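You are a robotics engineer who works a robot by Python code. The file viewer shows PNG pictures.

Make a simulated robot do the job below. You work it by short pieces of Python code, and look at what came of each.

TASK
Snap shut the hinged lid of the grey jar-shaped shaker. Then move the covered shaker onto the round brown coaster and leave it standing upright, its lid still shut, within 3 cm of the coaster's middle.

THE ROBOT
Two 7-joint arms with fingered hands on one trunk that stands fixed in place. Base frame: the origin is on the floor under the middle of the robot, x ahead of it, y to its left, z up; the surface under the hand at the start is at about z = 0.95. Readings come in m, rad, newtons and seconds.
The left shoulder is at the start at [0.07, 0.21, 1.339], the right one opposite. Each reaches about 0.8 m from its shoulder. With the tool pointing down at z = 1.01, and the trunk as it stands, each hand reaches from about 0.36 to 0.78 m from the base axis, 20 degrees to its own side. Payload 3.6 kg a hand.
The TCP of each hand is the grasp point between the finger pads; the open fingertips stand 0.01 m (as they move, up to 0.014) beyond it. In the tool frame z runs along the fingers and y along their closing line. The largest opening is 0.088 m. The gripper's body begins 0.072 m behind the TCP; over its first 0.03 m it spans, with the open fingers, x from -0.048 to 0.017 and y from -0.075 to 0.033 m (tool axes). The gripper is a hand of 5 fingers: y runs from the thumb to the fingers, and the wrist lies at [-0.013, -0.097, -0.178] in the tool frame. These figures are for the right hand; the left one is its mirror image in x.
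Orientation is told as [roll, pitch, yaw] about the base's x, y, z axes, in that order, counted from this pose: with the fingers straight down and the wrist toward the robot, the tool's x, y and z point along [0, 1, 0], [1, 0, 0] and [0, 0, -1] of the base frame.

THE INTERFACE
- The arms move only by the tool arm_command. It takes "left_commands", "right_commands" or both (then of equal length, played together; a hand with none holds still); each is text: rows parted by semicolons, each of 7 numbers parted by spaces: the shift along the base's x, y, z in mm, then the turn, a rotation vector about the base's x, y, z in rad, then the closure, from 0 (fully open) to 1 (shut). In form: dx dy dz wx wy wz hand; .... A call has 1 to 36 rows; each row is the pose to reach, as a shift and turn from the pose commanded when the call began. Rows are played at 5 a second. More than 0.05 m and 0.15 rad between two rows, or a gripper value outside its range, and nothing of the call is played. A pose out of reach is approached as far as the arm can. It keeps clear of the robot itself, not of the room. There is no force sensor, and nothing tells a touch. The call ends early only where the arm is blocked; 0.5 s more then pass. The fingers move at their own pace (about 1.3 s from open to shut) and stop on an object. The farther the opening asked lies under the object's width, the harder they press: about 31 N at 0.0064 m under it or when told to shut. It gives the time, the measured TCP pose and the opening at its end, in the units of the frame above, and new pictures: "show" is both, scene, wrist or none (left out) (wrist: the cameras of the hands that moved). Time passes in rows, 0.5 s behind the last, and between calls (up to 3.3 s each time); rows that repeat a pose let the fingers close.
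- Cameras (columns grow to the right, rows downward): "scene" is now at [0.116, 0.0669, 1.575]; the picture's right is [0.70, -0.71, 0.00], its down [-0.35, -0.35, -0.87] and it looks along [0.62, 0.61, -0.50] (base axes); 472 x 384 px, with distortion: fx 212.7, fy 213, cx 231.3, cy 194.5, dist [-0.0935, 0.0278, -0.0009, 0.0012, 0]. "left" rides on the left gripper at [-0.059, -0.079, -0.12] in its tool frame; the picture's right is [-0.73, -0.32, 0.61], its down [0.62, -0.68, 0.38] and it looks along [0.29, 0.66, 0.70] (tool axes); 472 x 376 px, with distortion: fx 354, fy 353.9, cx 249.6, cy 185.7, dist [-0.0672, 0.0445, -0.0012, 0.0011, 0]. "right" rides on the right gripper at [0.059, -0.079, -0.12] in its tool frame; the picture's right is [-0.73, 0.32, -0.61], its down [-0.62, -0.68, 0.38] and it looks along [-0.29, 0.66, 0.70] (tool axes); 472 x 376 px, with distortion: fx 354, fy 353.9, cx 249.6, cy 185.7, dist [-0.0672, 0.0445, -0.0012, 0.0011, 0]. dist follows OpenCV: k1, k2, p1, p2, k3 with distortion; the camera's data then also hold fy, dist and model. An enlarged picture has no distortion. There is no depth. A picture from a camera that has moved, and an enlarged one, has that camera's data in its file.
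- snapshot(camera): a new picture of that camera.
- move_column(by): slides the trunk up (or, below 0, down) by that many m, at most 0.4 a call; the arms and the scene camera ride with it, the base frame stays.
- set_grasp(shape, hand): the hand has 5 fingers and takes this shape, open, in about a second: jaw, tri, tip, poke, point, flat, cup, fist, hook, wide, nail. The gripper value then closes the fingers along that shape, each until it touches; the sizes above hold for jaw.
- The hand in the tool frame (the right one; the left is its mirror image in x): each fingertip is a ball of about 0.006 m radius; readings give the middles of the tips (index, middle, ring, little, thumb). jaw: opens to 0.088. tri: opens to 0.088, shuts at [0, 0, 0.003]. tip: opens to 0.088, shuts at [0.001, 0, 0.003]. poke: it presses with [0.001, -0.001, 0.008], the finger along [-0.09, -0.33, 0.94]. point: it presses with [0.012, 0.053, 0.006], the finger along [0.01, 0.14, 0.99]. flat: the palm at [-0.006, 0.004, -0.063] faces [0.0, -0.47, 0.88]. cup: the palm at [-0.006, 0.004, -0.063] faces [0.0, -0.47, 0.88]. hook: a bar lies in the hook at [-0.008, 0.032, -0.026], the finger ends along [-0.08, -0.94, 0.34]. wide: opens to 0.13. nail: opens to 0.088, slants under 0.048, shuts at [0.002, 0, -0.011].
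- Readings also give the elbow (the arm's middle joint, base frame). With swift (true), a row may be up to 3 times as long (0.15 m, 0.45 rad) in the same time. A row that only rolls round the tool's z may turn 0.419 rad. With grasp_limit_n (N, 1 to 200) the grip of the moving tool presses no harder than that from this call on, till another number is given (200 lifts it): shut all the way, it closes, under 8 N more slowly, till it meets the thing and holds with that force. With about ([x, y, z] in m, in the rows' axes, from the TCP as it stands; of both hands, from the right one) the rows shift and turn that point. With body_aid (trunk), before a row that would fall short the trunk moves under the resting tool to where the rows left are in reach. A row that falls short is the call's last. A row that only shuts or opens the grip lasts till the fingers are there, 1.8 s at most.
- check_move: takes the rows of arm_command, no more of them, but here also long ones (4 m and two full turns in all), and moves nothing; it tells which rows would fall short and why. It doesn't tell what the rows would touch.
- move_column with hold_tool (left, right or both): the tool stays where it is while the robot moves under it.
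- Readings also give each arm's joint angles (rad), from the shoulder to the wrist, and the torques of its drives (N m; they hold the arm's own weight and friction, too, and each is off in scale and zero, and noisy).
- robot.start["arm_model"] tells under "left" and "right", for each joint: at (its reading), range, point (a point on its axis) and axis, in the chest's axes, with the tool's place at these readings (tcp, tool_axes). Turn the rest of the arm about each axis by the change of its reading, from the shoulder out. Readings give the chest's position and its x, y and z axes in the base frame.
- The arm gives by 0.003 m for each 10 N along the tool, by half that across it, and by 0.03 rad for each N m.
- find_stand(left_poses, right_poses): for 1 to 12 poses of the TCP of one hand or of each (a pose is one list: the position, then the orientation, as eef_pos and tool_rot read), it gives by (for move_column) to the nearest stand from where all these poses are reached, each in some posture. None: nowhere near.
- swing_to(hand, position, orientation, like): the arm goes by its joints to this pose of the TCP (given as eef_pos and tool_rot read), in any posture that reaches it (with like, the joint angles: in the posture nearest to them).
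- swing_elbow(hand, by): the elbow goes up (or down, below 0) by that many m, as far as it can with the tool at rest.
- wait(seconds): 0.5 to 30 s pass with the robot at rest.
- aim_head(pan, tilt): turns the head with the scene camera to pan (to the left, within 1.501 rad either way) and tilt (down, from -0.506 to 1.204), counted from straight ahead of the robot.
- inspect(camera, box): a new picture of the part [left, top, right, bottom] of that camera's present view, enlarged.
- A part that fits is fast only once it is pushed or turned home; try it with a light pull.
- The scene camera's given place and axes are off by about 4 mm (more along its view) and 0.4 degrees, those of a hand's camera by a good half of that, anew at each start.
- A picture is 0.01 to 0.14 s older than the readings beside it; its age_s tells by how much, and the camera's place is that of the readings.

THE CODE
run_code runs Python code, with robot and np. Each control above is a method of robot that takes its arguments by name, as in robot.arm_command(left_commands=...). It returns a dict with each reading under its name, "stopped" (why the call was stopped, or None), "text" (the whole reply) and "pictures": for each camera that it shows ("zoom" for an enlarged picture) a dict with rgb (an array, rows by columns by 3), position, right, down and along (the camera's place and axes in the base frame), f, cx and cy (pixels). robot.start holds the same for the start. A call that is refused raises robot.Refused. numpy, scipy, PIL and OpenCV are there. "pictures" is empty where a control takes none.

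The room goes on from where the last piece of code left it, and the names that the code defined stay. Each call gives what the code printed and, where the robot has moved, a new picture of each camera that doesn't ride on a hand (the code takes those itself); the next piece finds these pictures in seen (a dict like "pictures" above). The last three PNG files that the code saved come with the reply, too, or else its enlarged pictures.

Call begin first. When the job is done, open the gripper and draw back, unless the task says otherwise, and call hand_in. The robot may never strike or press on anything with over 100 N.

Request:
begin()

```text
The code runs in /workdir/runs/start0.
clock: 0.0
left_eef_pos: [0.1824, 0.5478, 1.4007]
left_tool_rot: [-0.001, 0.0, 0.001]
left_gripper_width: 0.0875
left_shape: jaw
left_fingertips: [[-0.0051, 0.0486, 0.0023], [0.0085, 0.0497, 0.0027], [0.0225, 0.0505, -0.0004], [0.0355, 0.0481, -0.0163], [0.0002, -0.0506, 0.0012]]
left_joint angles: [1.15, 2.496, -0.791, 1.772, 2.332, -1.396, -0.459]
left_joint torques: [-4.3, 4.53, 5.49, -2.27, 0.28, 0.41, -0.04]
left_elbow: [-0.1363, 0.4096, 1.4533]
right_eef_pos: [0.4108, 0.0087, 1.4031]
right_tool_rot: [0.0, -0.001, 0.0]
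right_gripper_width: 0.0875
right_shape: jaw
right_fingertips: [[0.0049, 0.0495, 0.0016], [-0.0088, 0.0496, 0.0025], [-0.0236, 0.05, -0.0002], [-0.0353, 0.048, -0.0167], [0.0004, -0.0496, 0.0009]]
right_joint angles: [2.712, 0.309, -1.963, 1.89, -1.171, 1.229, -1.724]
right_joint torques: [8.8, 1.26, 1.79, -4.64, -0.34, -0.06, 0.05]
right_elbow: [0.2037, -0.2762, 1.6086]
trunk travel left (down, up): [-0.875, 0.065]
chest position: [0.0003, 0.0026, 1.3392]
chest axes: [[1.0, 0.0004, -0.0007], [-0.0004, 1.0, -0.0015], [0.0007, 0.0015, 1.0]]
head pan, tilt: [0.782, 0.52]
at 0 s; pictures: scene
```

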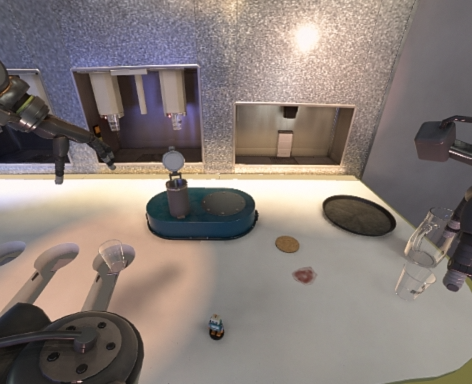

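```python
print(robot.start.keys())
print(robot.start['arm_model'])
p=robot.start['pictures']['scene']
print({k:v for k,v in p.items() if k!='rgb'})
r=robot.inspect(camera='scene',box=[135,135,235,235])
print(r['text'])
print({k:v for k,v in r['pictures']['zoom'].items() if k!='rgb'}, r['pictures']['zoom']['rgb'].shape)
r2=robot.inspect(camera='scene',box=[130,130,330,300])
```

```text
dict_keys(['stopped', 'text', 'clock', 'left_eef_pos', 'left_tool_rot', 'left_gripper_width', 'left_shape', 'left_fingertips', 'left_joint angles', 'left_joint torques', 'left_elbow', 'right_eef_pos', 'right_tool_rot', 'right_gripper_width', 'right_shape', 'right_fingertips', 'right_joint angles', 'right_joint torques', 'right_elbow', 'trunk travel left (down, up)', 'chest position', 'chest axes', 'head pan, tilt', 'pictures', 'arm_model'])
{'left': {'at': [1.14947, 2.49652, -0.79011, 1.77203, 2.33089, -1.39626, -0.45885], 'range': [[-1.15192, 2.96706], [-0.40143, 2.56563], [-2.56563, 2.56563], [0.03491, 2.51327], [-2.86234, 2.86234], [-1.41372, 1.41372], [-3.00197, 3.00197]], 'point': [[0.0691, 0.1404, 0.0004], [0.0691, 0.2083, 0.0005], [0.002, 0.2636, 0.0306], [-0.1349, 0.4091, 0.1145], [-0.0764, 0.4701, 0.1633], [0.0839, 0.5563, 0.2413], [0.117, 0.5564, 0.1974]], 'axis': [[0.0, -1.0, -0.0015], [0.4083, -0.0013, 0.9128], [0.7295, -0.6007, -0.3272], [0.0962, 0.5636, -0.8204], [-0.8094, -0.4354, -0.3941], [0.3536, -0.8971, 0.265], [-0.6024, -0.0016, 0.7982]], 'slides': [False, False, False, False, False, False, False], 'tcp': [0.1809, 0.5441, 0.0636], 'tool_axes': [[-0.0001, 1.0, 0.002], [1.0, 0.0001, 0.0007], [0.0007, 0.002, -1.0]]}, 'right': {'at': [2.71224, 0.30945, -1.96402, 1.89019, -1.17146, 1.22819, -1.72473], 'range': [[-1.15192, 2.96706], [-0.40143, 2.56563], [-2.56563, 2.56563],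 [0.03491, 2.51327], [-2.86234, 2.86234], [-1.41372, 1.41372], [-3.00197, 3.00197]], 'point': [[0.0691, -0.1443, 0.0], [0.0691, -0.2123, -0.0001], [0.1056, -0.2404, 0.0796], [0.2041, -0.2805, 0.2683], [0.2489, -0.1941, 0.2765], [0.3118, -0.0097, 0.241], [0.345, -0.0096, 0.1971]], 'axis': [[0.0, -1.0, -0.0015], [0.9095, 0.0006, -0.4157], [0.3959, -0.3058, 0.8659], [-0.7916, 0.3643, 0.4906], [0.3176, 0.9312, -0.179], [-0.7887, 0.1546, -0.595], [0.6025, 0.0019, -0.7981]], 'slides': [False, False, False, False, False, False, False], 'tcp': [0.4089, 0.0033, 0.0633], 'tool_axes': [[-0.0002, 1.0, 0.0023], [1.0, 0.0002, 0.0008], [0.0008, 0.0023, -1.0]]}}
{'position': array([0.116 , 0.0669, 1.575 ]), 'right': array([ 7.046e-01, -7.096e-01,  6.000e-04]), 'down': array([-0.3532, -0.3514, -0.8671]), 'along': array([ 0.6155,  0.6107, -0.4982]), 'f': 212.7, 'cx': 231.3, 'cy': 194.5, 'fy': 213.0, 'dist': array([-0.0935,  0.0278, -0.0009,  0.0012,  0.    ]), 'model': 'radial', 'age_s': 0.037}
3.74 times; it has an f, cx and cy of its own
{'position': array([0.116 , 0.0669, 1.575 ]), 'right': array([ 7.046e-01, -7.096e-01,  6.000e-04]), 'down': array([-0.3532, -0.3514, -0.8671]), 'along': array([ 0.6155,  0.6107, -0.4982]), 'f': 794.8, 'cx': 413.9, 'cy': 227.7, 'age_s': 0.037} (383, 472, 3)
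at 0 s; pictures: 002_zoom.png, 003_zoom.png
```

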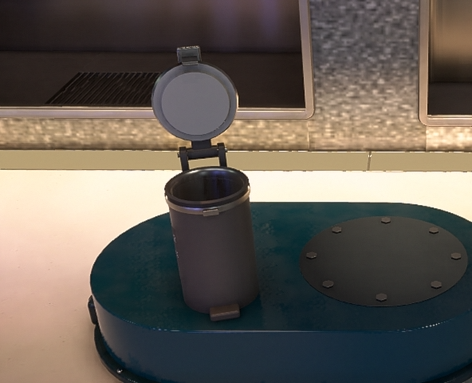

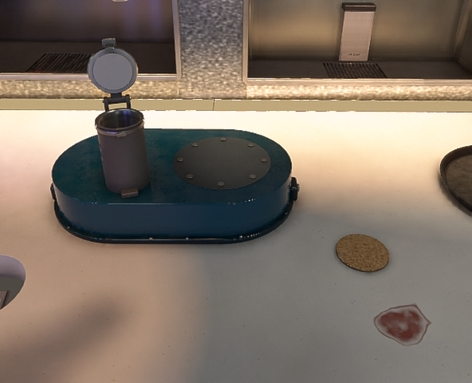

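```python
from PIL import Image
import cv2
def save(pic,name,scale=2):
    im=Image.fromarray(pic['rgb'].astype(np.uint8))
    im=im.resize((im.width*scale,im.height*scale),Image.LANCZOS); im.save(name)
def meta(p): return {k:(np.round(v,4).tolist() if isinstance(v,np.ndarray) else v) for k,v in p.items() if k!='rgb'}
z1=robot.inspect(camera='scene',box=[148,140,208,188])['pictures']['zoom']; save(z1,'a.png'); print(meta(z1))
z2=robot.inspect(camera='scene',box=[148,175,208,225])['pictures']['zoom']; save(z2,'b.png'); print(meta(z2))
s0=robot.snapshot(camera='scene')['pictures']['scene']; save(s0,'c.png',3)
```

```text
{'position': [0.116, 0.0669, 1.575], 'right': [0.7046, -0.7096, 0.0006], 'down': [-0.3532, -0.3514, -0.8671], 'along': [0.6155, 0.6107, -0.4982], 'f': 1625.8, 'cx': 650.6, 'cy': 428.3, 'age_s': 0.037}
{'position': [0.116, 0.0669, 1.575], 'right': [0.7046, -0.7096, 0.0006], 'down': [-0.3532, -0.3514, -0.8671], 'along': [0.6155, 0.6107, -0.4982], 'f': 1602.0, 'cx': 643.2, 'cy': 148.8, 'age_s': 0.037}
at 0 s; pictures: a.png, b.png, c.png
```

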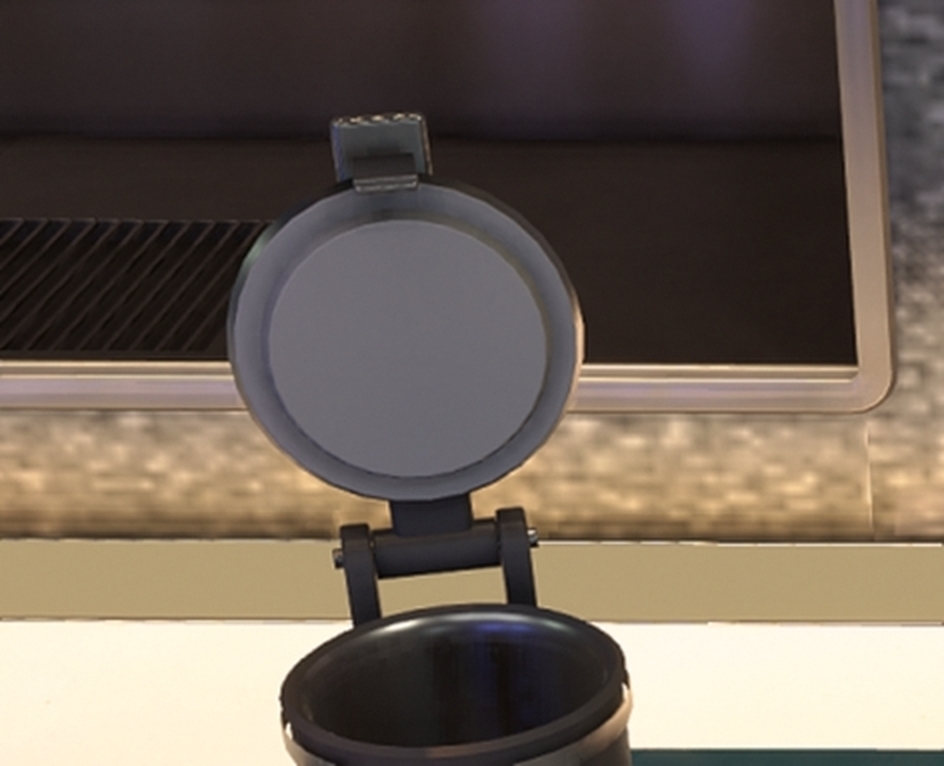

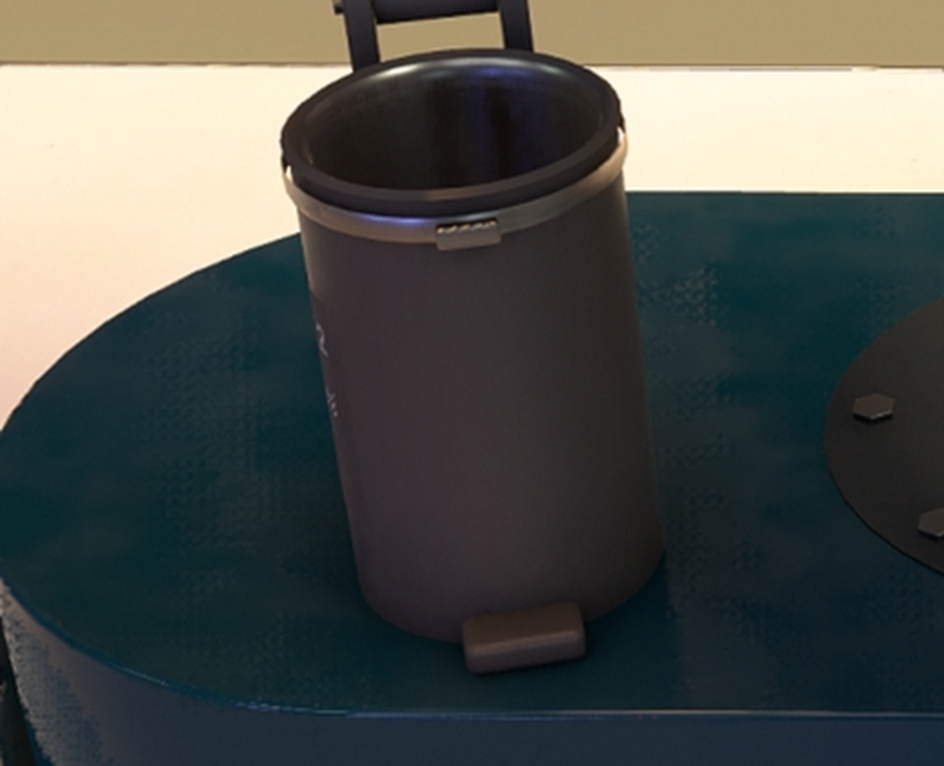

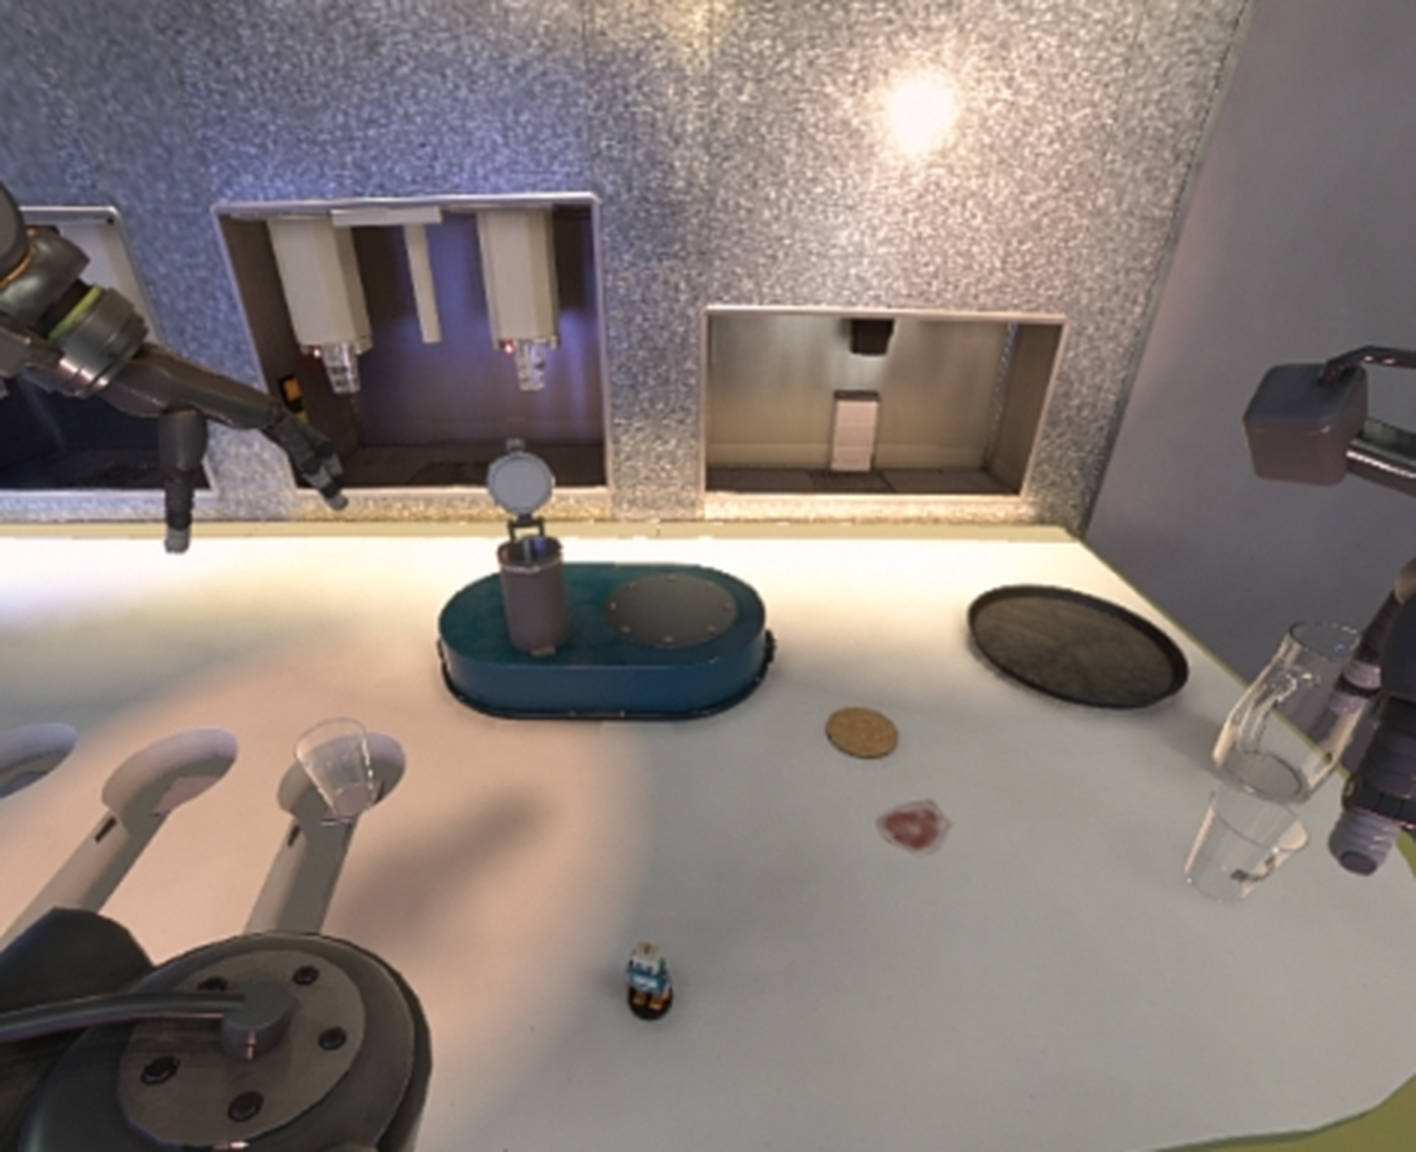

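```python
from scipy.spatial.transform import Rotation as Rot
def ray(p,u,v):
    fy=p.get('fy',p['f'])
    if 'dist' in p and p['dist'] is not None:
        K=np.array([[p['f'],0,p['cx']],[0,fy,p['cy']],[0,0,1]])
        x,y=cv2.undistortPoints(np.array([[[u,v]]],float),K,np.array(p['dist'],float))[0,0]
    else:
        x,y=(u-p['cx'])/p['f'],(v-p['cy'])/fy
    d=x*np.array(p['right'])+y*np.array(p['down'])+np.array(p['along'])
    return np.array(p['position']),d/np.linalg.norm(d)
def onz(p,u,v,z):
    o,d=ray(p,u,v); return o+d*(z-o[2])/d[2]
def proj(p,X):
    X=np.atleast_2d(X)-np.array(p['position'])
    c=np.stack([X@np.array(p['right']),X@np.array(p['down']),X@np.array(p['along'])],1)
    fy=p.get('fy',p['f'])
    K=np.array([[p['f'],0,p['cx']],[0,fy,p['cy']],[0,0,1]])
    dist=np.array(p['dist'],float) if p.get('dist') is not None else np.zeros(5)
    return cv2.projectPoints(c,np.zeros(3),np.zeros(3),K,dist)[0][:,0,:]
def tri(rays):
    A=np.zeros((3,3));b=np.zeros(3)
    for o,d in rays:
        M=np.eye(3)-np.outer(d,d);A+=M;b+=M@o
    X=np.linalg.solve(A,b)
    return X,[float(np.linalg.norm(np.cross(X-o,d))) for o,d in rays]
np.set_printoptions(precision=4,suppress=True)
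for n,(u,v) in dict(coaster=(862,732),spill=(912,826),toy=(650,1000),base_front=(600,716),glass=(1220,870),pitcher=(1265,770),tray=(1075,650),wallbase=(700,540),cup=(350,800),edge=(1200,1142)).items():
    print(n,onz(s0,u/3-.33,v/3-.33,0.95))
for z in (0.98,1.0,1.02,1.04): print(z,onz(z2,510/2,560/2,z), onz(s0,600/3,667/3,z))
```

```text
coaster [0.7579 0.371  0.95  ]
spill [0.6587 0.2376 0.95  ]
toy [0.3029 0.3118 0.95  ]
base_front [0.5186 0.6607 0.95  ]
glass [ 0.8456 -0.0569  0.95  ]
pitcher [ 1.0748 -0.0758  0.95  ]
tray [1.187  0.2127 0.95  ]
wallbase [1.0378 0.9655 0.95  ]
cup [0.1903 0.757  0.95  ]
edge [ 0.5347 -0.0895  0.95  ]
0.98 [0.5506 0.8547 0.98  ] [0.568  0.7177 0.98  ]
1.0 [0.536  0.8282 1.    ] [0.5528 0.6958 1.    ]
1.02 [0.5213 0.8018 1.02  ] [0.5376 0.6739 1.02  ]
1.04 [0.5067 0.7753 1.04  ] [0.5224 0.652  1.04  ]
at 0 s; pictures: none, as the robot has not moved
```

```python
l0=robot.snapshot(camera='left')['pictures']['left']; save(l0,'a.png'); print(meta(l0))
r0=robot.snapshot(camera='right')['pictures']['right']; save(r0,'b.png'); print(meta(r0))
```

```text
{'position': [0.1022, 0.4872, 1.5216], 'right': [-0.3216, -0.7272, -0.6064], 'down': [-0.6818, 0.6222, -0.3847], 'along': [0.6571, 0.2897, -0.6959], 'f': 354.0, 'cx': 249.6, 'cy': 185.7, 'fy': 353.9, 'dist': [-0.0672, 0.0445, -0.0012, 0.0011, 0.0], 'model': 'radial', 'age_s': 0.04}
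{'position': [0.3303, 0.0654, 1.5227], 'right': [0.3226, -0.7249, 0.6087], 'down': [-0.6817, -0.6241, -0.3819], 'along': [0.6567, -0.2917, -0.6955], 'f': 354.0, 'cx': 249.6, 'cy': 185.7, 'fy': 353.9, 'dist': [-0.0672, 0.0445, -0.0012, 0.0011, 0.0], 'model': 'radial', 'age_s': 0.017}
at 0 s; pictures: a.png, b.png
```

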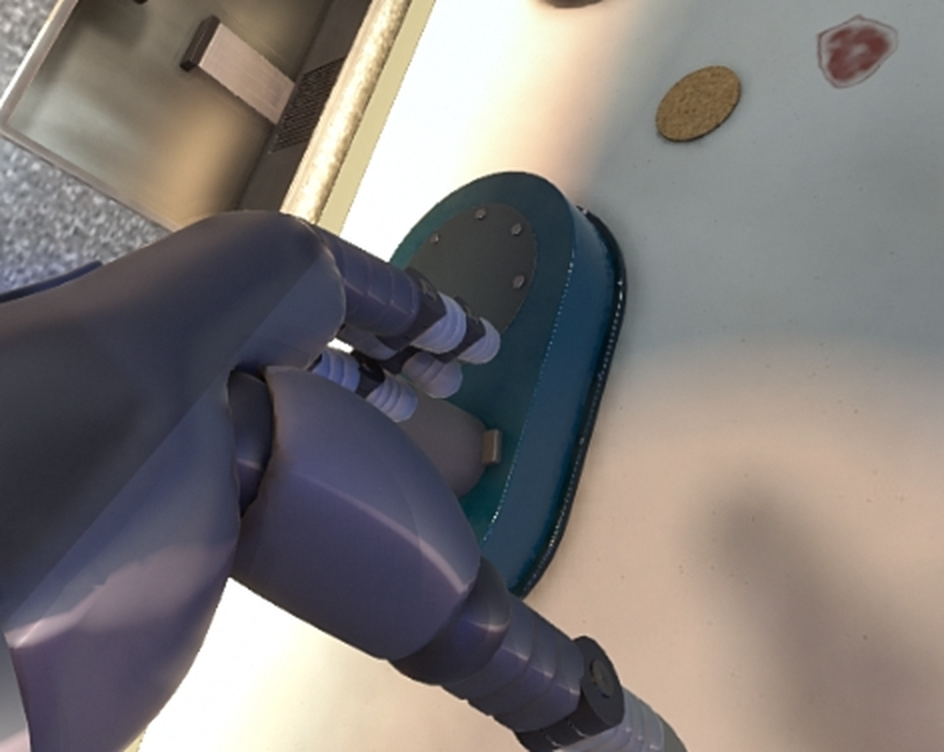

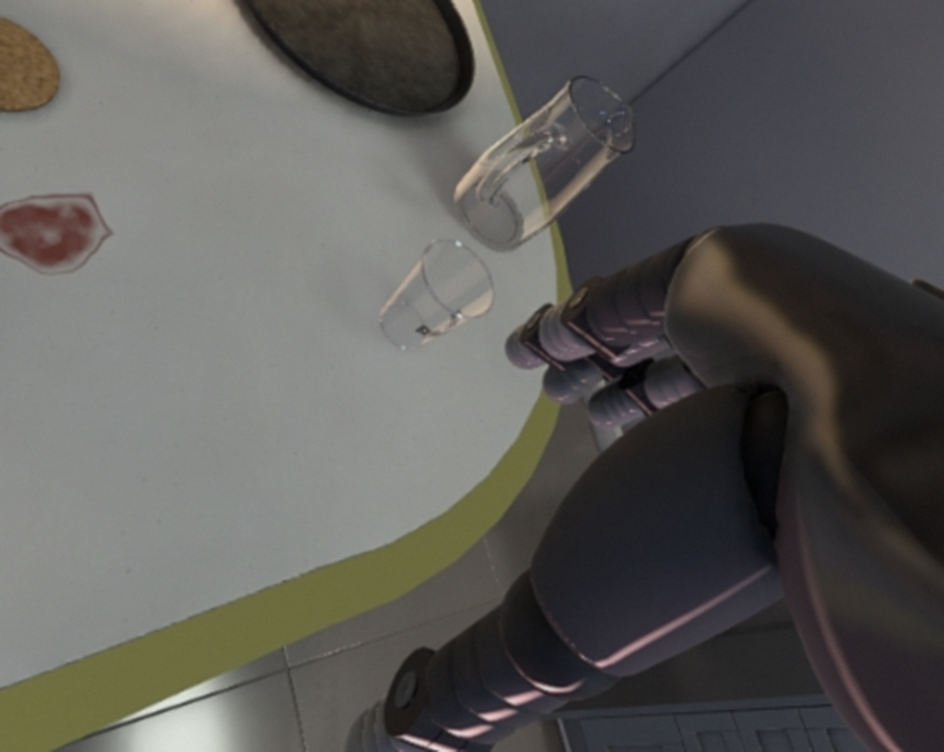

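```python
def R2(p,u,v,s=2): return ray(p,(u+.5)/s-.5,(v+.5)/s-.5)
zc=robot.inspect(camera='scene',box=[255,220,335,290])['pictures']['zoom']; save(zc,'a.png')
zl=robot.inspect(camera='left',box=[310,0,460,100])['pictures']['zoom']; save(zl,'b.png')
zl2=robot.inspect(camera='left',box=[190,180,290,270])['pictures']['zoom']; save(zl2,'c.png')
print(tri([R2(s0,862,732,3),R2(l0,698,103)]))
print(tri([R2(s0,912,826,3),R2(l0,855,50),R2(r0,50,232)]))
print(tri([R2(z2,524,625),R2(l0,491,446)]))
```

```text
(array([0.7478, 0.3662, 0.96  ]), [0.00015870609716410152, 0.00015870609716395803])
(array([0.654 , 0.2353, 0.9574]), [0.0013606781319146872, 0.0008416781203582559, 0.0017497519115912724])
(array([0.4755, 0.7173, 1.0613]), [0.0007221086864960042, 0.0007221086864957998])
at 0 s; pictures: a.png, b.png, c.png
```

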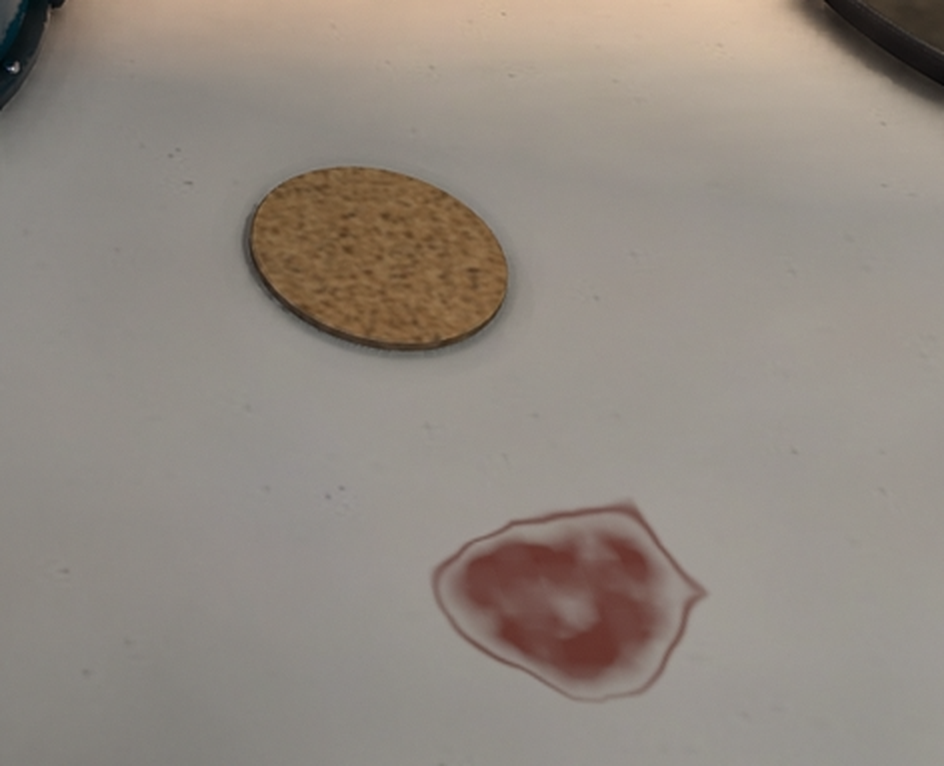

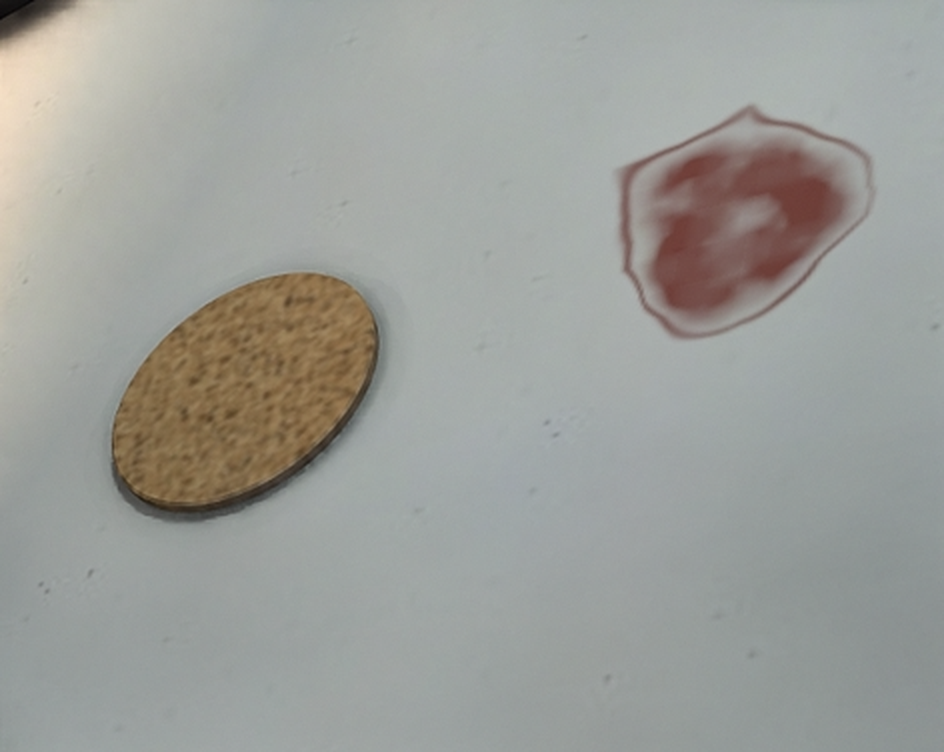

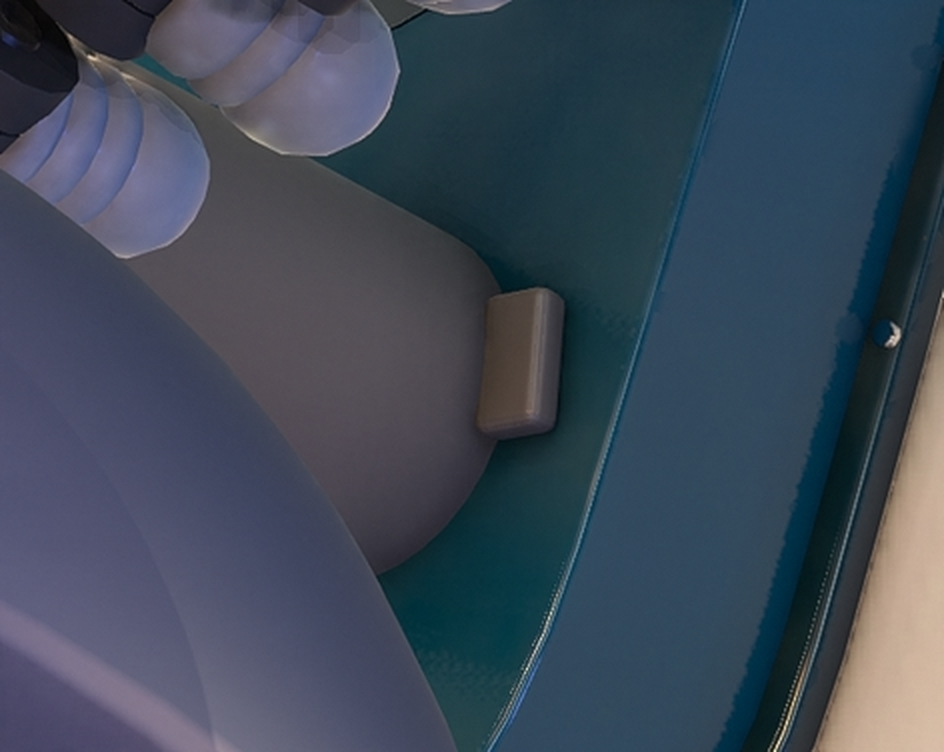

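```python
R0=np.array([[0,1,0],[1,0,0],[0,0,-1.]]).T
def rpy2R(rpy): return Rot.from_euler('xyz',rpy).as_matrix()@R0
def R2rpy(R): return Rot.from_matrix(R@R0.T).as_euler('xyz')
st=robot.start
cmd={'left':[np.array(st['left_eef_pos']),rpy2R(st['left_tool_rot']),0.0],'right':[np.array(st['right_eef_pos']),rpy2R(st['right_tool_rot']),0.0]}
last=st
def mkrows(way,hand='left',step=0.03,rstep=0.1,start=None):
    p0,Ra,g0=start or cmd[hand]
    rows=[];p,R,g=p0,Ra,g0
    for w in way:
        q=np.array(w[0],float) if w[0] is not None else p
        Q=w[1] if w[1] is not None else R
        h=w[2] if len(w)>2 and w[2] is not None else g
        rv=Rot.from_matrix(Q@R.T).as_rotvec()
        n=max(1,int(np.ceil(np.linalg.norm(q-p)/step-1e-6)),int(np.ceil(np.linalg.norm(rv)/rstep-1e-6)))
        for i in range(1,n+1):
            t=i/n
            rows.append((p+(q-p)*t,Rot.from_rotvec(rv*t).as_matrix()@R,g+(h-g)*t))
        p,R,g=q,Q,h
    return rows
def rowtext(rows,hand='left'):
    p0,Ra,_=cmd[hand]
    return '; '.join(' '.join('%.2f'%x for x in (p-p0)*1000)+' '+' '.join('%.5f'%x for x in Rot.from_matrix(R@Ra.T).as_rotvec())+' %.4f'%g for p,R,g in rows)
def report(r,hand='left'):
    print('stopped',r['stopped'],'| pos',r[hand+'_eef_pos'],'rot',r[hand+'_tool_rot'],'w',r[hand+'_gripper_width'],'| err mm',np.round((np.array(r[hand+'_eef_pos'])-cmd[hand][0])*1000,1),'rot err',np.round(Rot.from_matrix(rpy2R(r[hand+'_tool_rot'])@cmd[hand][1].T).as_rotvec(),3))
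    print('  q',r[hand+'_joint angles'],'tau',r[hand+'_joint torques'],'elbow',r[hand+'_elbow'],'chest z',r['chest position'][2])
def play(rows,hand='left',**kw):
    global last
    for i in range(0,len(rows),36):
        ch=rows[i:i+36]
        r=robot.arm_command(**{hand+'_commands':rowtext(ch,hand)},**kw)
        last=r
        cmd[hand]=[ch[-1][0].copy(),ch[-1][1].copy(),ch[-1][2]]
        report(r,hand)
        if r['stopped']:
            print(r['text']); break
    return r
def go(way,hand='left',step=0.03,rstep=0.1,**kw): return play(mkrows(way,hand,step,rstep),hand,**kw)
def chk(way,hand='left',step=0.05,rstep=0.15):
    r=robot.check_move(**{hand+'_commands':rowtext(mkrows(way,hand,step,rstep),hand)}); print(r['text']); return r
def sync(r,hand='left'):
    global last
    last=r
    cmd[hand][0]=np.array(r[hand+'_eef_pos']);cmd[hand][1]=rpy2R(r[hand+'_tool_rot'])
camL=dict(p=np.array([-0.059,-0.079,-0.12]),r=np.array([-0.73,-0.32,0.61]),d=np.array([0.62,-0.68,0.38]),a=np.array([0.29,0.66,0.70]))
Rl=cmd['left'][1]
camL=dict(p=Rl.T@(l0['position']-cmd['left'][0]),r=Rl.T@l0['right'],d=Rl.T@l0['down'],a=Rl.T@l0['along']);print(camL)
def virt(p,R):
    v=dict(l0); v['position']=p+R@camL['p']; v['right']=R@camL['r']; v['down']=R@camL['d']; v['along']=R@camL['a']; return v
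for n,(u,v) in dict(left=(360,590),right=(665,550),front=(520,642)).items(): print(n,onz(z2,u/2,v/2,1.055))
S=np.array([[0.495,0.745,1.055],[0.495,0.745,1.17],[0.53,0.79,1.27]])
for pos,yaw in [((0.2,0.6,1.40),0.6),((0.22,0.65,1.35),0.5),((0.25,0.68,1.35),0.6),((0.35,0.55,1.35),1.2),((0.45,0.5,1.35),1.7)]:
    print(pos,yaw,proj(virt(np.array(pos),rpy2R([0,0,yaw])),S).round().tolist())
```

```text
{'p': array([-0.0606, -0.0803, -0.1208]), 'r': array([-0.7263, -0.3223,  0.6071]), 'd': array([ 0.6233, -0.6812,  0.3841]), 'a': array([0.2897, 0.6574, 0.6956])}
left [0.4577 0.7727 1.055 ]
right [0.5299 0.7282 1.055 ]
front [0.4755 0.7197 1.055 ]
(0.2, 0.6, 1.4) 0.6 [[334.0, 133.0], [299.0, 95.0], [236.0, 43.0]]
(0.22, 0.65, 1.35) 0.5 [[332.0, 131.0], [293.0, 87.0], [218.0, 32.0]]
(0.25, 0.68, 1.35) 0.6 [[369.0, 134.0], [333.0, 86.0], [256.0, 20.0]]
(0.35, 0.55, 1.35) 1.2 [[359.0, 145.0], [321.0, 100.0], [266.0, 12.0]]
(0.45, 0.5, 1.35) 1.7 [[365.0, 138.0], [328.0, 92.0], [296.0, -10.0]]
at 0 s; pictures: none, as the robot has not moved
```

```python
w=[((0.2,0.6,1.42),rpy2R([0,-0.15,0.65]))]
chk(w)
```

```text
every row is in reach
left fingertips at the last pose, as now bent (base frame): [[0.241, 0.624, 1.426], [0.234, 0.636, 1.425], [0.225, 0.647, 1.428], [0.214, 0.655, 1.444], [0.16, 0.569, 1.412]]
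at 0 s; pictures: scene
```

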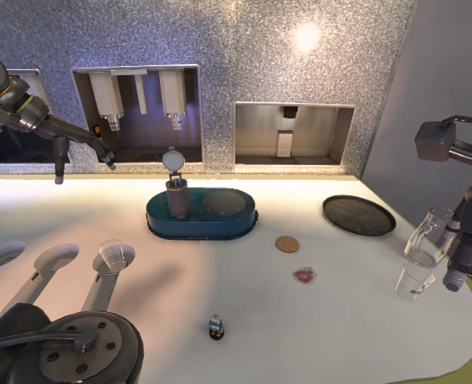

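```python
r=go(w)
l1=robot.snapshot(camera='left')['pictures']['left']; save(l1,'a.png'); print(meta(l1))
```

```text
stopped None | pos [0.1994, 0.5982, 1.4199] rot [-0.001, -0.153, 0.647] w 0.0875 | err mm [-0.6 -1.8 -0.1] rot err [ 0.001 -0.003 -0.003]
  q [1.173, 2.498, -0.744, 1.861, 1.887, -1.216, 0.246] tau [-4.31, 4.72, 5.59, -2.43, -0.04, 0.48, -0.06] elbow [-0.1368, 0.409, 1.4523] chest z 1.3392
{'position': [0.1565, 0.4921, 1.5284], 'right': [0.256, -0.7164, -0.6491], 'down': [-0.8668, 0.1271, -0.4821], 'along': [0.4279, 0.686, -0.5884], 'f': 354.0, 'cx': 249.6, 'cy': 185.7, 'fy': 353.9, 'dist': [-0.0672, 0.0445, -0.0012, 0.0011, 0.0], 'model': 'radial', 'age_s': 0.045}
at 3 s; pictures: scene, a.png
```

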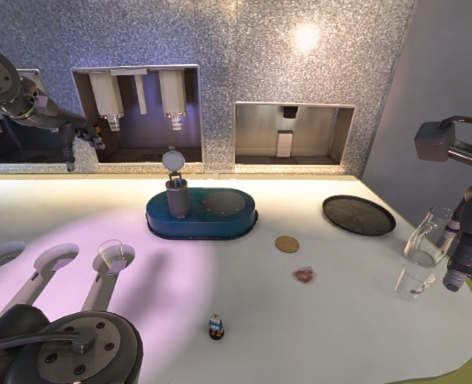

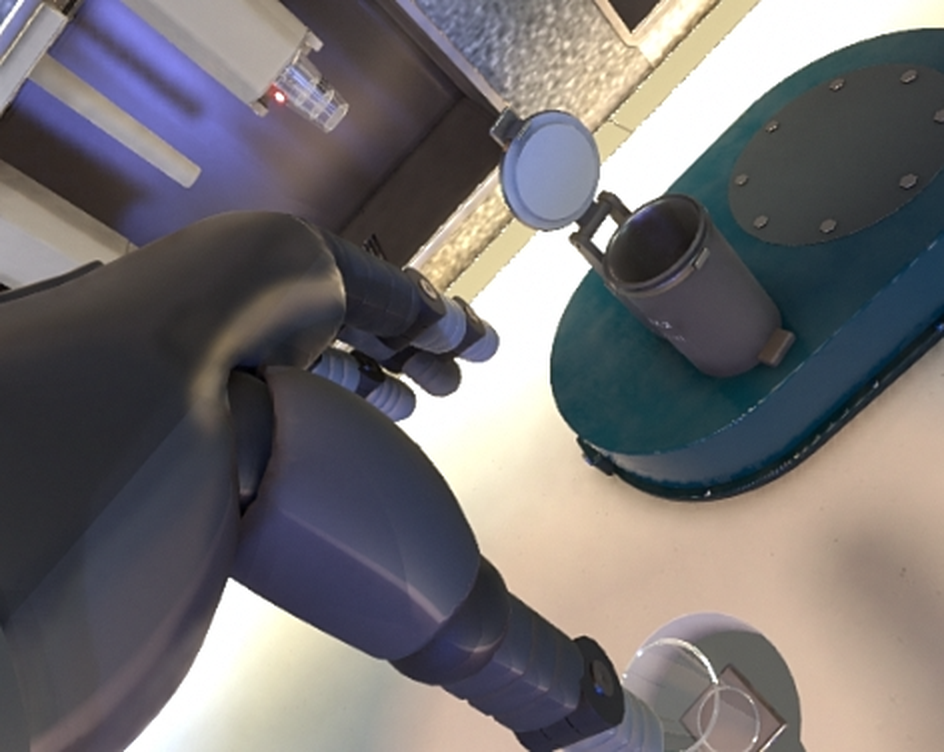

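```python
l1a=robot.inspect(camera='left',box=[235,45,345,135])['pictures']['zoom']; save(l1a,'a.png')
l1b=robot.inspect(camera='left',box=[280,85,410,195])['pictures']['zoom']; save(l1b,'b.png')
```

```text
at 3 s; pictures: a.png, b.png
```

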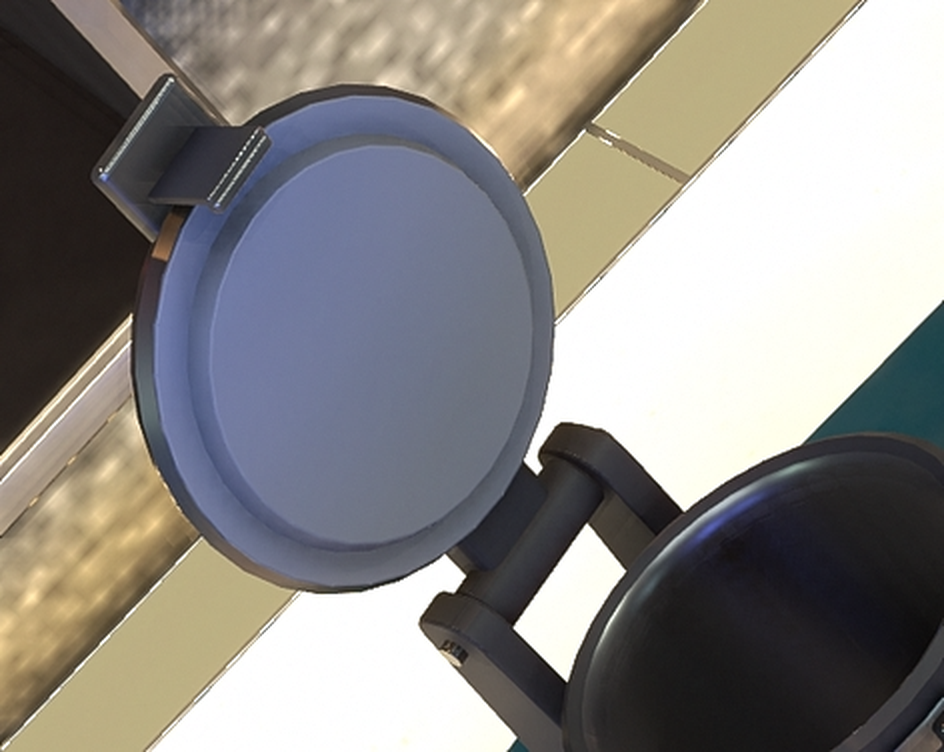

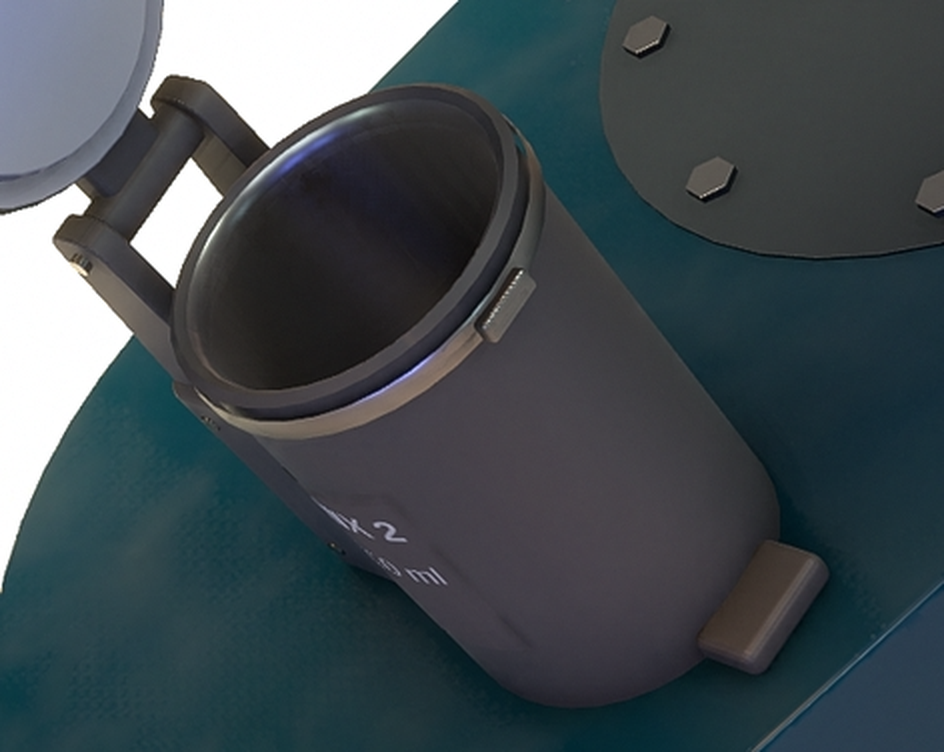

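```python
F={}
for n,a,b in [('tabL',(z1,333,121),(l1a,98,176)),('tabR',(z1,424,116),(l1a,170,77)),('hookL',(z1,356,188),(l1a,217,207)),('hookR',(z1,416,184),(l1a,268,141)),
 ('pinL',(z1,336,558),(l1a,452,655)),('earR',(z1,511,512),(l1a,572,430)),('earL',(z1,355,527),(l1a,446,598)),('catchL',(z2,438,229),(l1b,482,328)),('catchR',(z2,496,223),(l1b,521,270)),('footFL',(z2,468,650),(l1b,748,660)),('footFR',(z2,583,634),(l1b,825,563)),('bolt1',(z2,873,404),(l1b,646,34)),('bolt2',(z2,938,522),(l1b,710,178)),('lidc',(z1,407,348),(l1a,371,344))]:
    F[n],e=tri([R2(*a),R2(*b)]); print(n,F[n],np.round(e[0]*1000,1))
from scipy.optimize import least_squares
rimS=[(282,140),(300,103),(350,72),(410,53),(470,48),(540,54),(595,75),(620,108),(610,140),(560,175),(480,197),(400,202),(330,188),(293,165)]
rimL=[(172,330),(180,270),(215,205),(270,148),(340,103),(420,83),(480,100),(512,140),(518,200),(495,265),(450,330),(380,383),(300,406),(230,403),(187,372)]
def res(x):
    o=[]
    for p,pts in ((z2,rimS),(l1b,rimL)):
        for u,v in pts:
            X=onz(p,(u+.5)/2-.5,(v+.5)/2-.5,x[2]); o.append(np.hypot(X[0]-x[0],X[1]-x[1])-x[3])
    return o
s=least_squares(res,[0.494,0.75,1.19,0.042]);print(s.x,np.abs(s.fun).max())
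```

```text
tabL [0.5216 0.8217 1.3203] 2.0
tabR [0.5431 0.8134 1.3187] 2.0
hookL [0.5134 0.8    1.3097] 1.9
hookR [0.5265 0.7933 1.309 ] 2.1
pinL [0.5059 0.8274 1.2012] 1.3
earR [0.5469 0.8022 1.2099] 1.2
earL [0.5111 0.8231 1.2106] 0.8
catchL [0.4719 0.7262 1.182 ] 1.2
catchR [0.4849 0.7192 1.1817] 0.9
footFL [0.4595 0.7207 1.0596] 0.8
footFR [0.485  0.705  1.0589] 1.7
bolt1 [0.6367 0.7537 1.0683] 20.0
bolt2 [0.6787 0.7845 0.9782] 10.1
lidc [0.5243 0.8051 1.2631] 1.2
[0.4969 0.7585 1.1927 0.0444] 0.003396153185139257
at 3 s; pictures: none, as the robot has not moved
```

```python
S=np.array([[0.497,0.758,1.055],[0.497,0.758,1.19],[0.532,0.817,1.32]])
for pos,rpy in [((0.55,0.55,1.36),(0,-0.25,2.0)),((0.5,0.55,1.36),(0,-0.25,1.7)),((0.25,0.8,1.38),(0,-0.25,0.1)),((0.28,0.85,1.38),(0,-0.25,-0.1))]:
    v=virt(np.array(pos),rpy2R(rpy));print(pos,rpy,v['position'],proj(v,S).round().tolist())
    chk([(pos,rpy2R(rpy))])
```

```text
(0.55, 0.55, 1.36) (0, -0.25, 2.0) [0.6499 0.4773 1.4572] [[399.0, 224.0], [347.0, 167.0], [308.0, 36.0]]
left hand would fall short: row 8, 9, 10 (row 8: joint 2, 6 at its end (1 is at the shoulder); short by 0.017 m and 0.07 rad; the last pose is in reach with the trunk moved by 0.05 m; with body_aid the robot looks for a place from which the rows are in reach)
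left fingertips at the last pose, as now bent (base frame): [[0.534, 0.595, 1.371], [0.521, 0.59, 1.37], [0.508, 0.584, 1.373], [0.499, 0.573, 1.388], [0.569, 0.505, 1.347]]
(0.5, 0.55, 1.36) (0, -0.25, 1.7) [0.574  0.451  1.4572] [[392.0, 232.0], [338.0, 177.0], [284.0, 54.0]]
left hand would fall short: row 8 (row 8: joint 2, 6 at its end (1 is at the shoulder); short by 0.015 m and 0.052 rad; another posture of the arm reaches the last pose; with body_aid the robot looks for a place from which the rows are in reach)
left fingertips at the last pose, as now bent (base frame): [[0.498, 0.597, 1.371], [0.484, 0.597, 1.37], [0.47, 0.594, 1.373], [0.458, 0.587, 1.388], [0.506, 0.501, 1.347]]
(0.25, 0.8, 1.38) (0, -0.25, 0.1) [0.1489 0.7289 1.4772] [[411.0, 205.0], [364.0, 148.0], [255.0, 96.0]]
left hand would fall short: row 5 (row 5: joint 6 at its end (1 is at the shoulder); short by 0.019 m and 0.052 rad; no clear posture reaches the last pose from here; it does with the tool turned by [0.506, 0.052, 0.122] rad about the base axes; with body_aid the robot looks for a place from which the rows are in reach)
left fingertips at the last pose, as now bent (base frame): [[0.298, 0.799, 1.391], [0.297, 0.813, 1.39], [0.295, 0.827, 1.393], [0.288, 0.839, 1.408], [0.201, 0.794, 1.367]]
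(0.28, 0.85, 1.38) (0, -0.25, -0.1) [0.1668 0.8004 1.4772] [[420.0, 211.0], [373.0, 153.0], [257.0, 107.0]]
left hand would fall short: row 5, 6 (row 5: joint 6 at its end (1 is at the shoulder); short by 0.04 m and 0.122 rad; no clear posture reaches the last pose from here; with body_aid the robot looks for a place from which the rows are in reach)
left fingertips at the last pose, as now bent (base frame): [[0.327, 0.839, 1.391], [0.329, 0.853, 1.39], [0.33, 0.867, 1.393], [0.325, 0.881, 1.408], [0.231, 0.854, 1.367]]
at 3 s; pictures: scene
```

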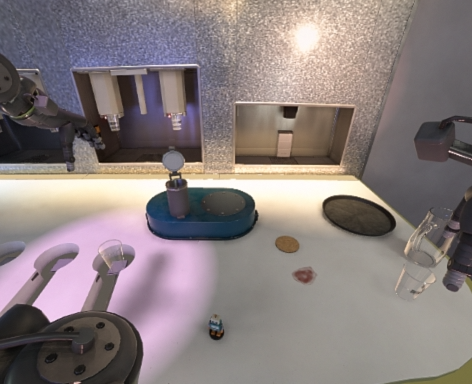

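```python
AM=robot.start['arm_model']
def fk(q,hand='left',cz=None):
    m=AM[hand]; P=np.array(m['point']);A=np.array(m['axis']);A=A/np.linalg.norm(A,axis=1)[:,None]
    R=np.eye(3);t=np.zeros(3);pts=[];axs=[]
    for i in range(7):
        pts.append(R@P[i]+t);axs.append(R@A[i])
        Ri=Rot.from_rotvec(A[i]*(q[i]-m['at'][i])).as_matrix()
        t=R@(P[i]-Ri@P[i])+t;R=R@Ri
    c=np.array(last['chest position']).copy();C=np.array(last['chest axes']).T
    if cz is not None:c[2]=cz
    return c+C@(R@np.array(m['tcp'])+t),C@R@np.array(m['tool_axes']).T,np.array([c+C@p for p in pts]),np.array([C@a for a in axs])
def ik(p,R,q0,hand='left',cz=None,wq=0.002,mar=0.06):
    rg=np.array(AM[hand]['range']);lo,hi=rg[:,0]+mar,rg[:,1]-mar
    q0=np.clip(q0,lo+1e-3,hi-1e-3)
    def f(q):
        a,B,_,_=fk(q,hand,cz)
        return np.r_[a-p,0.2*Rot.from_matrix(B@R.T).as_rotvec(),wq*(q-q0)]
    s=least_squares(f,q0,bounds=(lo,hi))
    return s.x,np.linalg.norm(s.fun[:6])
print(fk(last['left_joint angles'])[0],last['left_eef_pos'])
Rr=cmd['right'][1]
camR=dict(p=Rr.T@(r0['position']-cmd['right'][0]),r=Rr.T@r0['right'],d=Rr.T@r0['down'],a=Rr.T@r0['along'])
def virtR(p,R):
    v=dict(r0); v['position']=p+R@camR['p']; v['right']=R@camR['r']; v['down']=R@camR['d']; v['along']=R@camR['a']; return v
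for pos,rpy in [((0.65,0.2,1.3),(0,-0.5,1.6)),((0.68,0.15,1.3),(0,-0.6,1.5)),((0.68,0.15,1.3),(0.5,-0.6,1.2)),((0.7,0.2,1.3),(0.6,-0.5,1.0)),((0.7,0.2,1.3),(0.9,-0.4,0.9))]:
    v=virtR(np.array(pos),rpy2R(rpy));q,e=ik(np.array(pos),rpy2R(rpy),np.array(last['right_joint angles']),'right');print(pos,rpy,v['position'],proj(v,S).round().tolist(),q,e)
```

```text
[0.1985 0.5972 1.4214] [0.1994, 0.5982, 1.4199]
(0.65, 0.2, 1.3) (0, -0.5, 1.6) [0.5971 0.0705 1.3665] [[110.0, 120.0], [151.0, 68.0], [214.0, 28.0]] [ 1.7663 -0.3301 -2.5055  0.1987 -2.5839 -1.0866 -1.3951] 0.03388203245907446
(0.68, 0.15, 1.3) (0, -0.6, 1.5) [0.614  0.0204 1.3534] [[58.0, 110.0], [98.0, 58.0], [159.0, 19.0]] [ 1.7342 -0.234  -2.5026  0.1996 -2.5022 -1.0797 -1.4524] 0.02683992978277631
(0.68, 0.15, 1.3) (0.5, -0.6, 1.2) [0.636  0.0158 1.3637] [[72.0, 187.0], [86.0, 126.0], [125.0, 67.0]] [ 1.4663  0.18   -1.2454  1.1851 -1.57    0.5343 -2.942 ] 0.11780101947531771
(0.7, 0.2, 1.3) (0.6, -0.5, 1.0) [0.6455 0.0767 1.3762] [[22.0, 190.0], [23.0, 119.0], [56.0, 43.0]] [ 1.4769 -0.0182 -1.178   0.9057 -1.5694  0.5929 -2.942 ] 0.10051780446380819
(0.7, 0.2, 1.3) (0.9, -0.4, 0.9) [0.671  0.0694 1.3781] [[75.0, 237.0], [58.0, 173.0], [69.0, 96.0]] [ 1.3748 -0.0995 -0.8569  0.7801 -1.5688  0.8026 -2.942 ] 0.10369224672649874
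at 3 s; pictures: none, as the robot has not moved
```

```python
qr=np.array(last['right_joint angles'])
rg=np.array(AM['right']['range'])
tgt=np.array([0.505,0.775,1.21])
def f(q):
    p,R,pts,_=fk(q,'right')
    v=virtR(p,R)
    d=tgt-v['position'];c=np.array([d@v['right'],d@v['down'],d@v['along']]);c/=np.linalg.norm(c)
    want=np.array([(130-249.6)/354,(130-185.7)/354,1]);want/=np.linalg.norm(want)
    return np.r_[2*(c-want),(v['position']-np.array([0.66,0.08,1.33]))*np.array([1,0.7,1]),0.02*(q-qr),3*max(0,1.22-p[2])]
s=least_squares(f,qr,bounds=(rg[:,0]+.1,rg[:,1]-.1))
p,R,pts,_=fk(s.x,'right');print(s.x,p,R2rpy(R),virtR(p,R)['position'],pts,proj(virtR(p,R),S))
pw,Rw,qw=p,R,s.x
chk([(pw,Rw)],'right')
```

```text
[ 1.5049  0.0108 -1.4932  0.7981 -0.2802  1.0544 -1.4318] [0.5638 0.2003 1.3196] [-3.0551  1.0749  1.9003] [0.6552 0.0758 1.3312] [[ 0.0693 -0.1418  1.3394]
 [ 0.0693 -0.2098  1.3394]
 [ 0.1611 -0.2107  1.3333]
 [ 0.3758 -0.1841  1.3214]
 [ 0.4623 -0.1388  1.3193]
 [ 0.6024  0.0011  1.3211]
 [ 0.5885  0.0537  1.3128]] [[184.517   73.8591]
 [143.2819 125.2366]
 [ 79.0678 165.1823]]
every row is in reach
right fingertips at the last pose, as now bent (base frame): [[0.56, 0.223, 1.276], [0.546, 0.22, 1.276], [0.533, 0.214, 1.276], [0.524, 0.197, 1.27], [0.57, 0.176, 1.363]]
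at 3 s; pictures: scene
```

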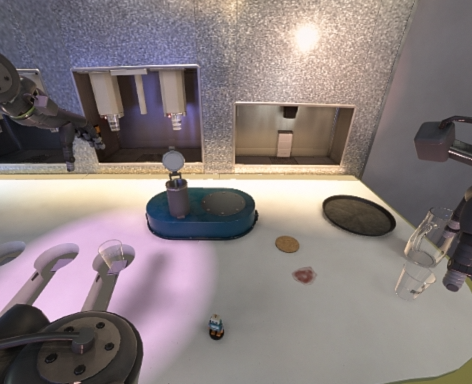

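```python
r=go([(pw,Rw)],'right',rstep=0.12)
r1=robot.snapshot(camera='right')['pictures']['right']; save(r1,'a.png'); print(meta(r1))
uv=proj(r1,S);print(uv)
c=uv.mean(0)
r1z=robot.inspect(camera='right',box=[int(c[0]-80),int(c[1]-70),int(c[0]+80),int(c[1]+65)])['pictures']['zoom']; save(r1z,'b.png')
```

```text
stopped None | pos [0.563, 0.1984, 1.3185] rot [-3.055, 1.073, 1.9] w 0.0878 | err mm [-0.8 -1.9 -1.1] rot err [ 0.002  0.001 -0.   ]
  q [1.557, 0.042, -1.614, 0.853, -0.129, 1.019, -1.491] tau [18.86, 0.19, 3.22, 0.79, 0.58, -0.08, 0.08] elbow [0.3803, -0.1915, 1.335] chest z 1.3382
{'position': [0.6572, 0.0741, 1.3293], 'right': [-0.6308, -0.5544, -0.5428], 'down': [-0.5742, -0.1369, 0.8071], 'along': [-0.5219, 0.8208, -0.232], 'f': 354.0, 'cx': 249.6, 'cy': 185.7, 'fy': 353.9, 'dist': [-0.0672, 0.0445, -0.0012, 0.0011, 0.0], 'model': 'radial', 'age_s': 0.038}
[[185.6012  75.1192]
 [144.6073 126.495 ]
 [ 80.7989 166.3789]]
at 8 s; pictures: scene, a.png, b.png
```

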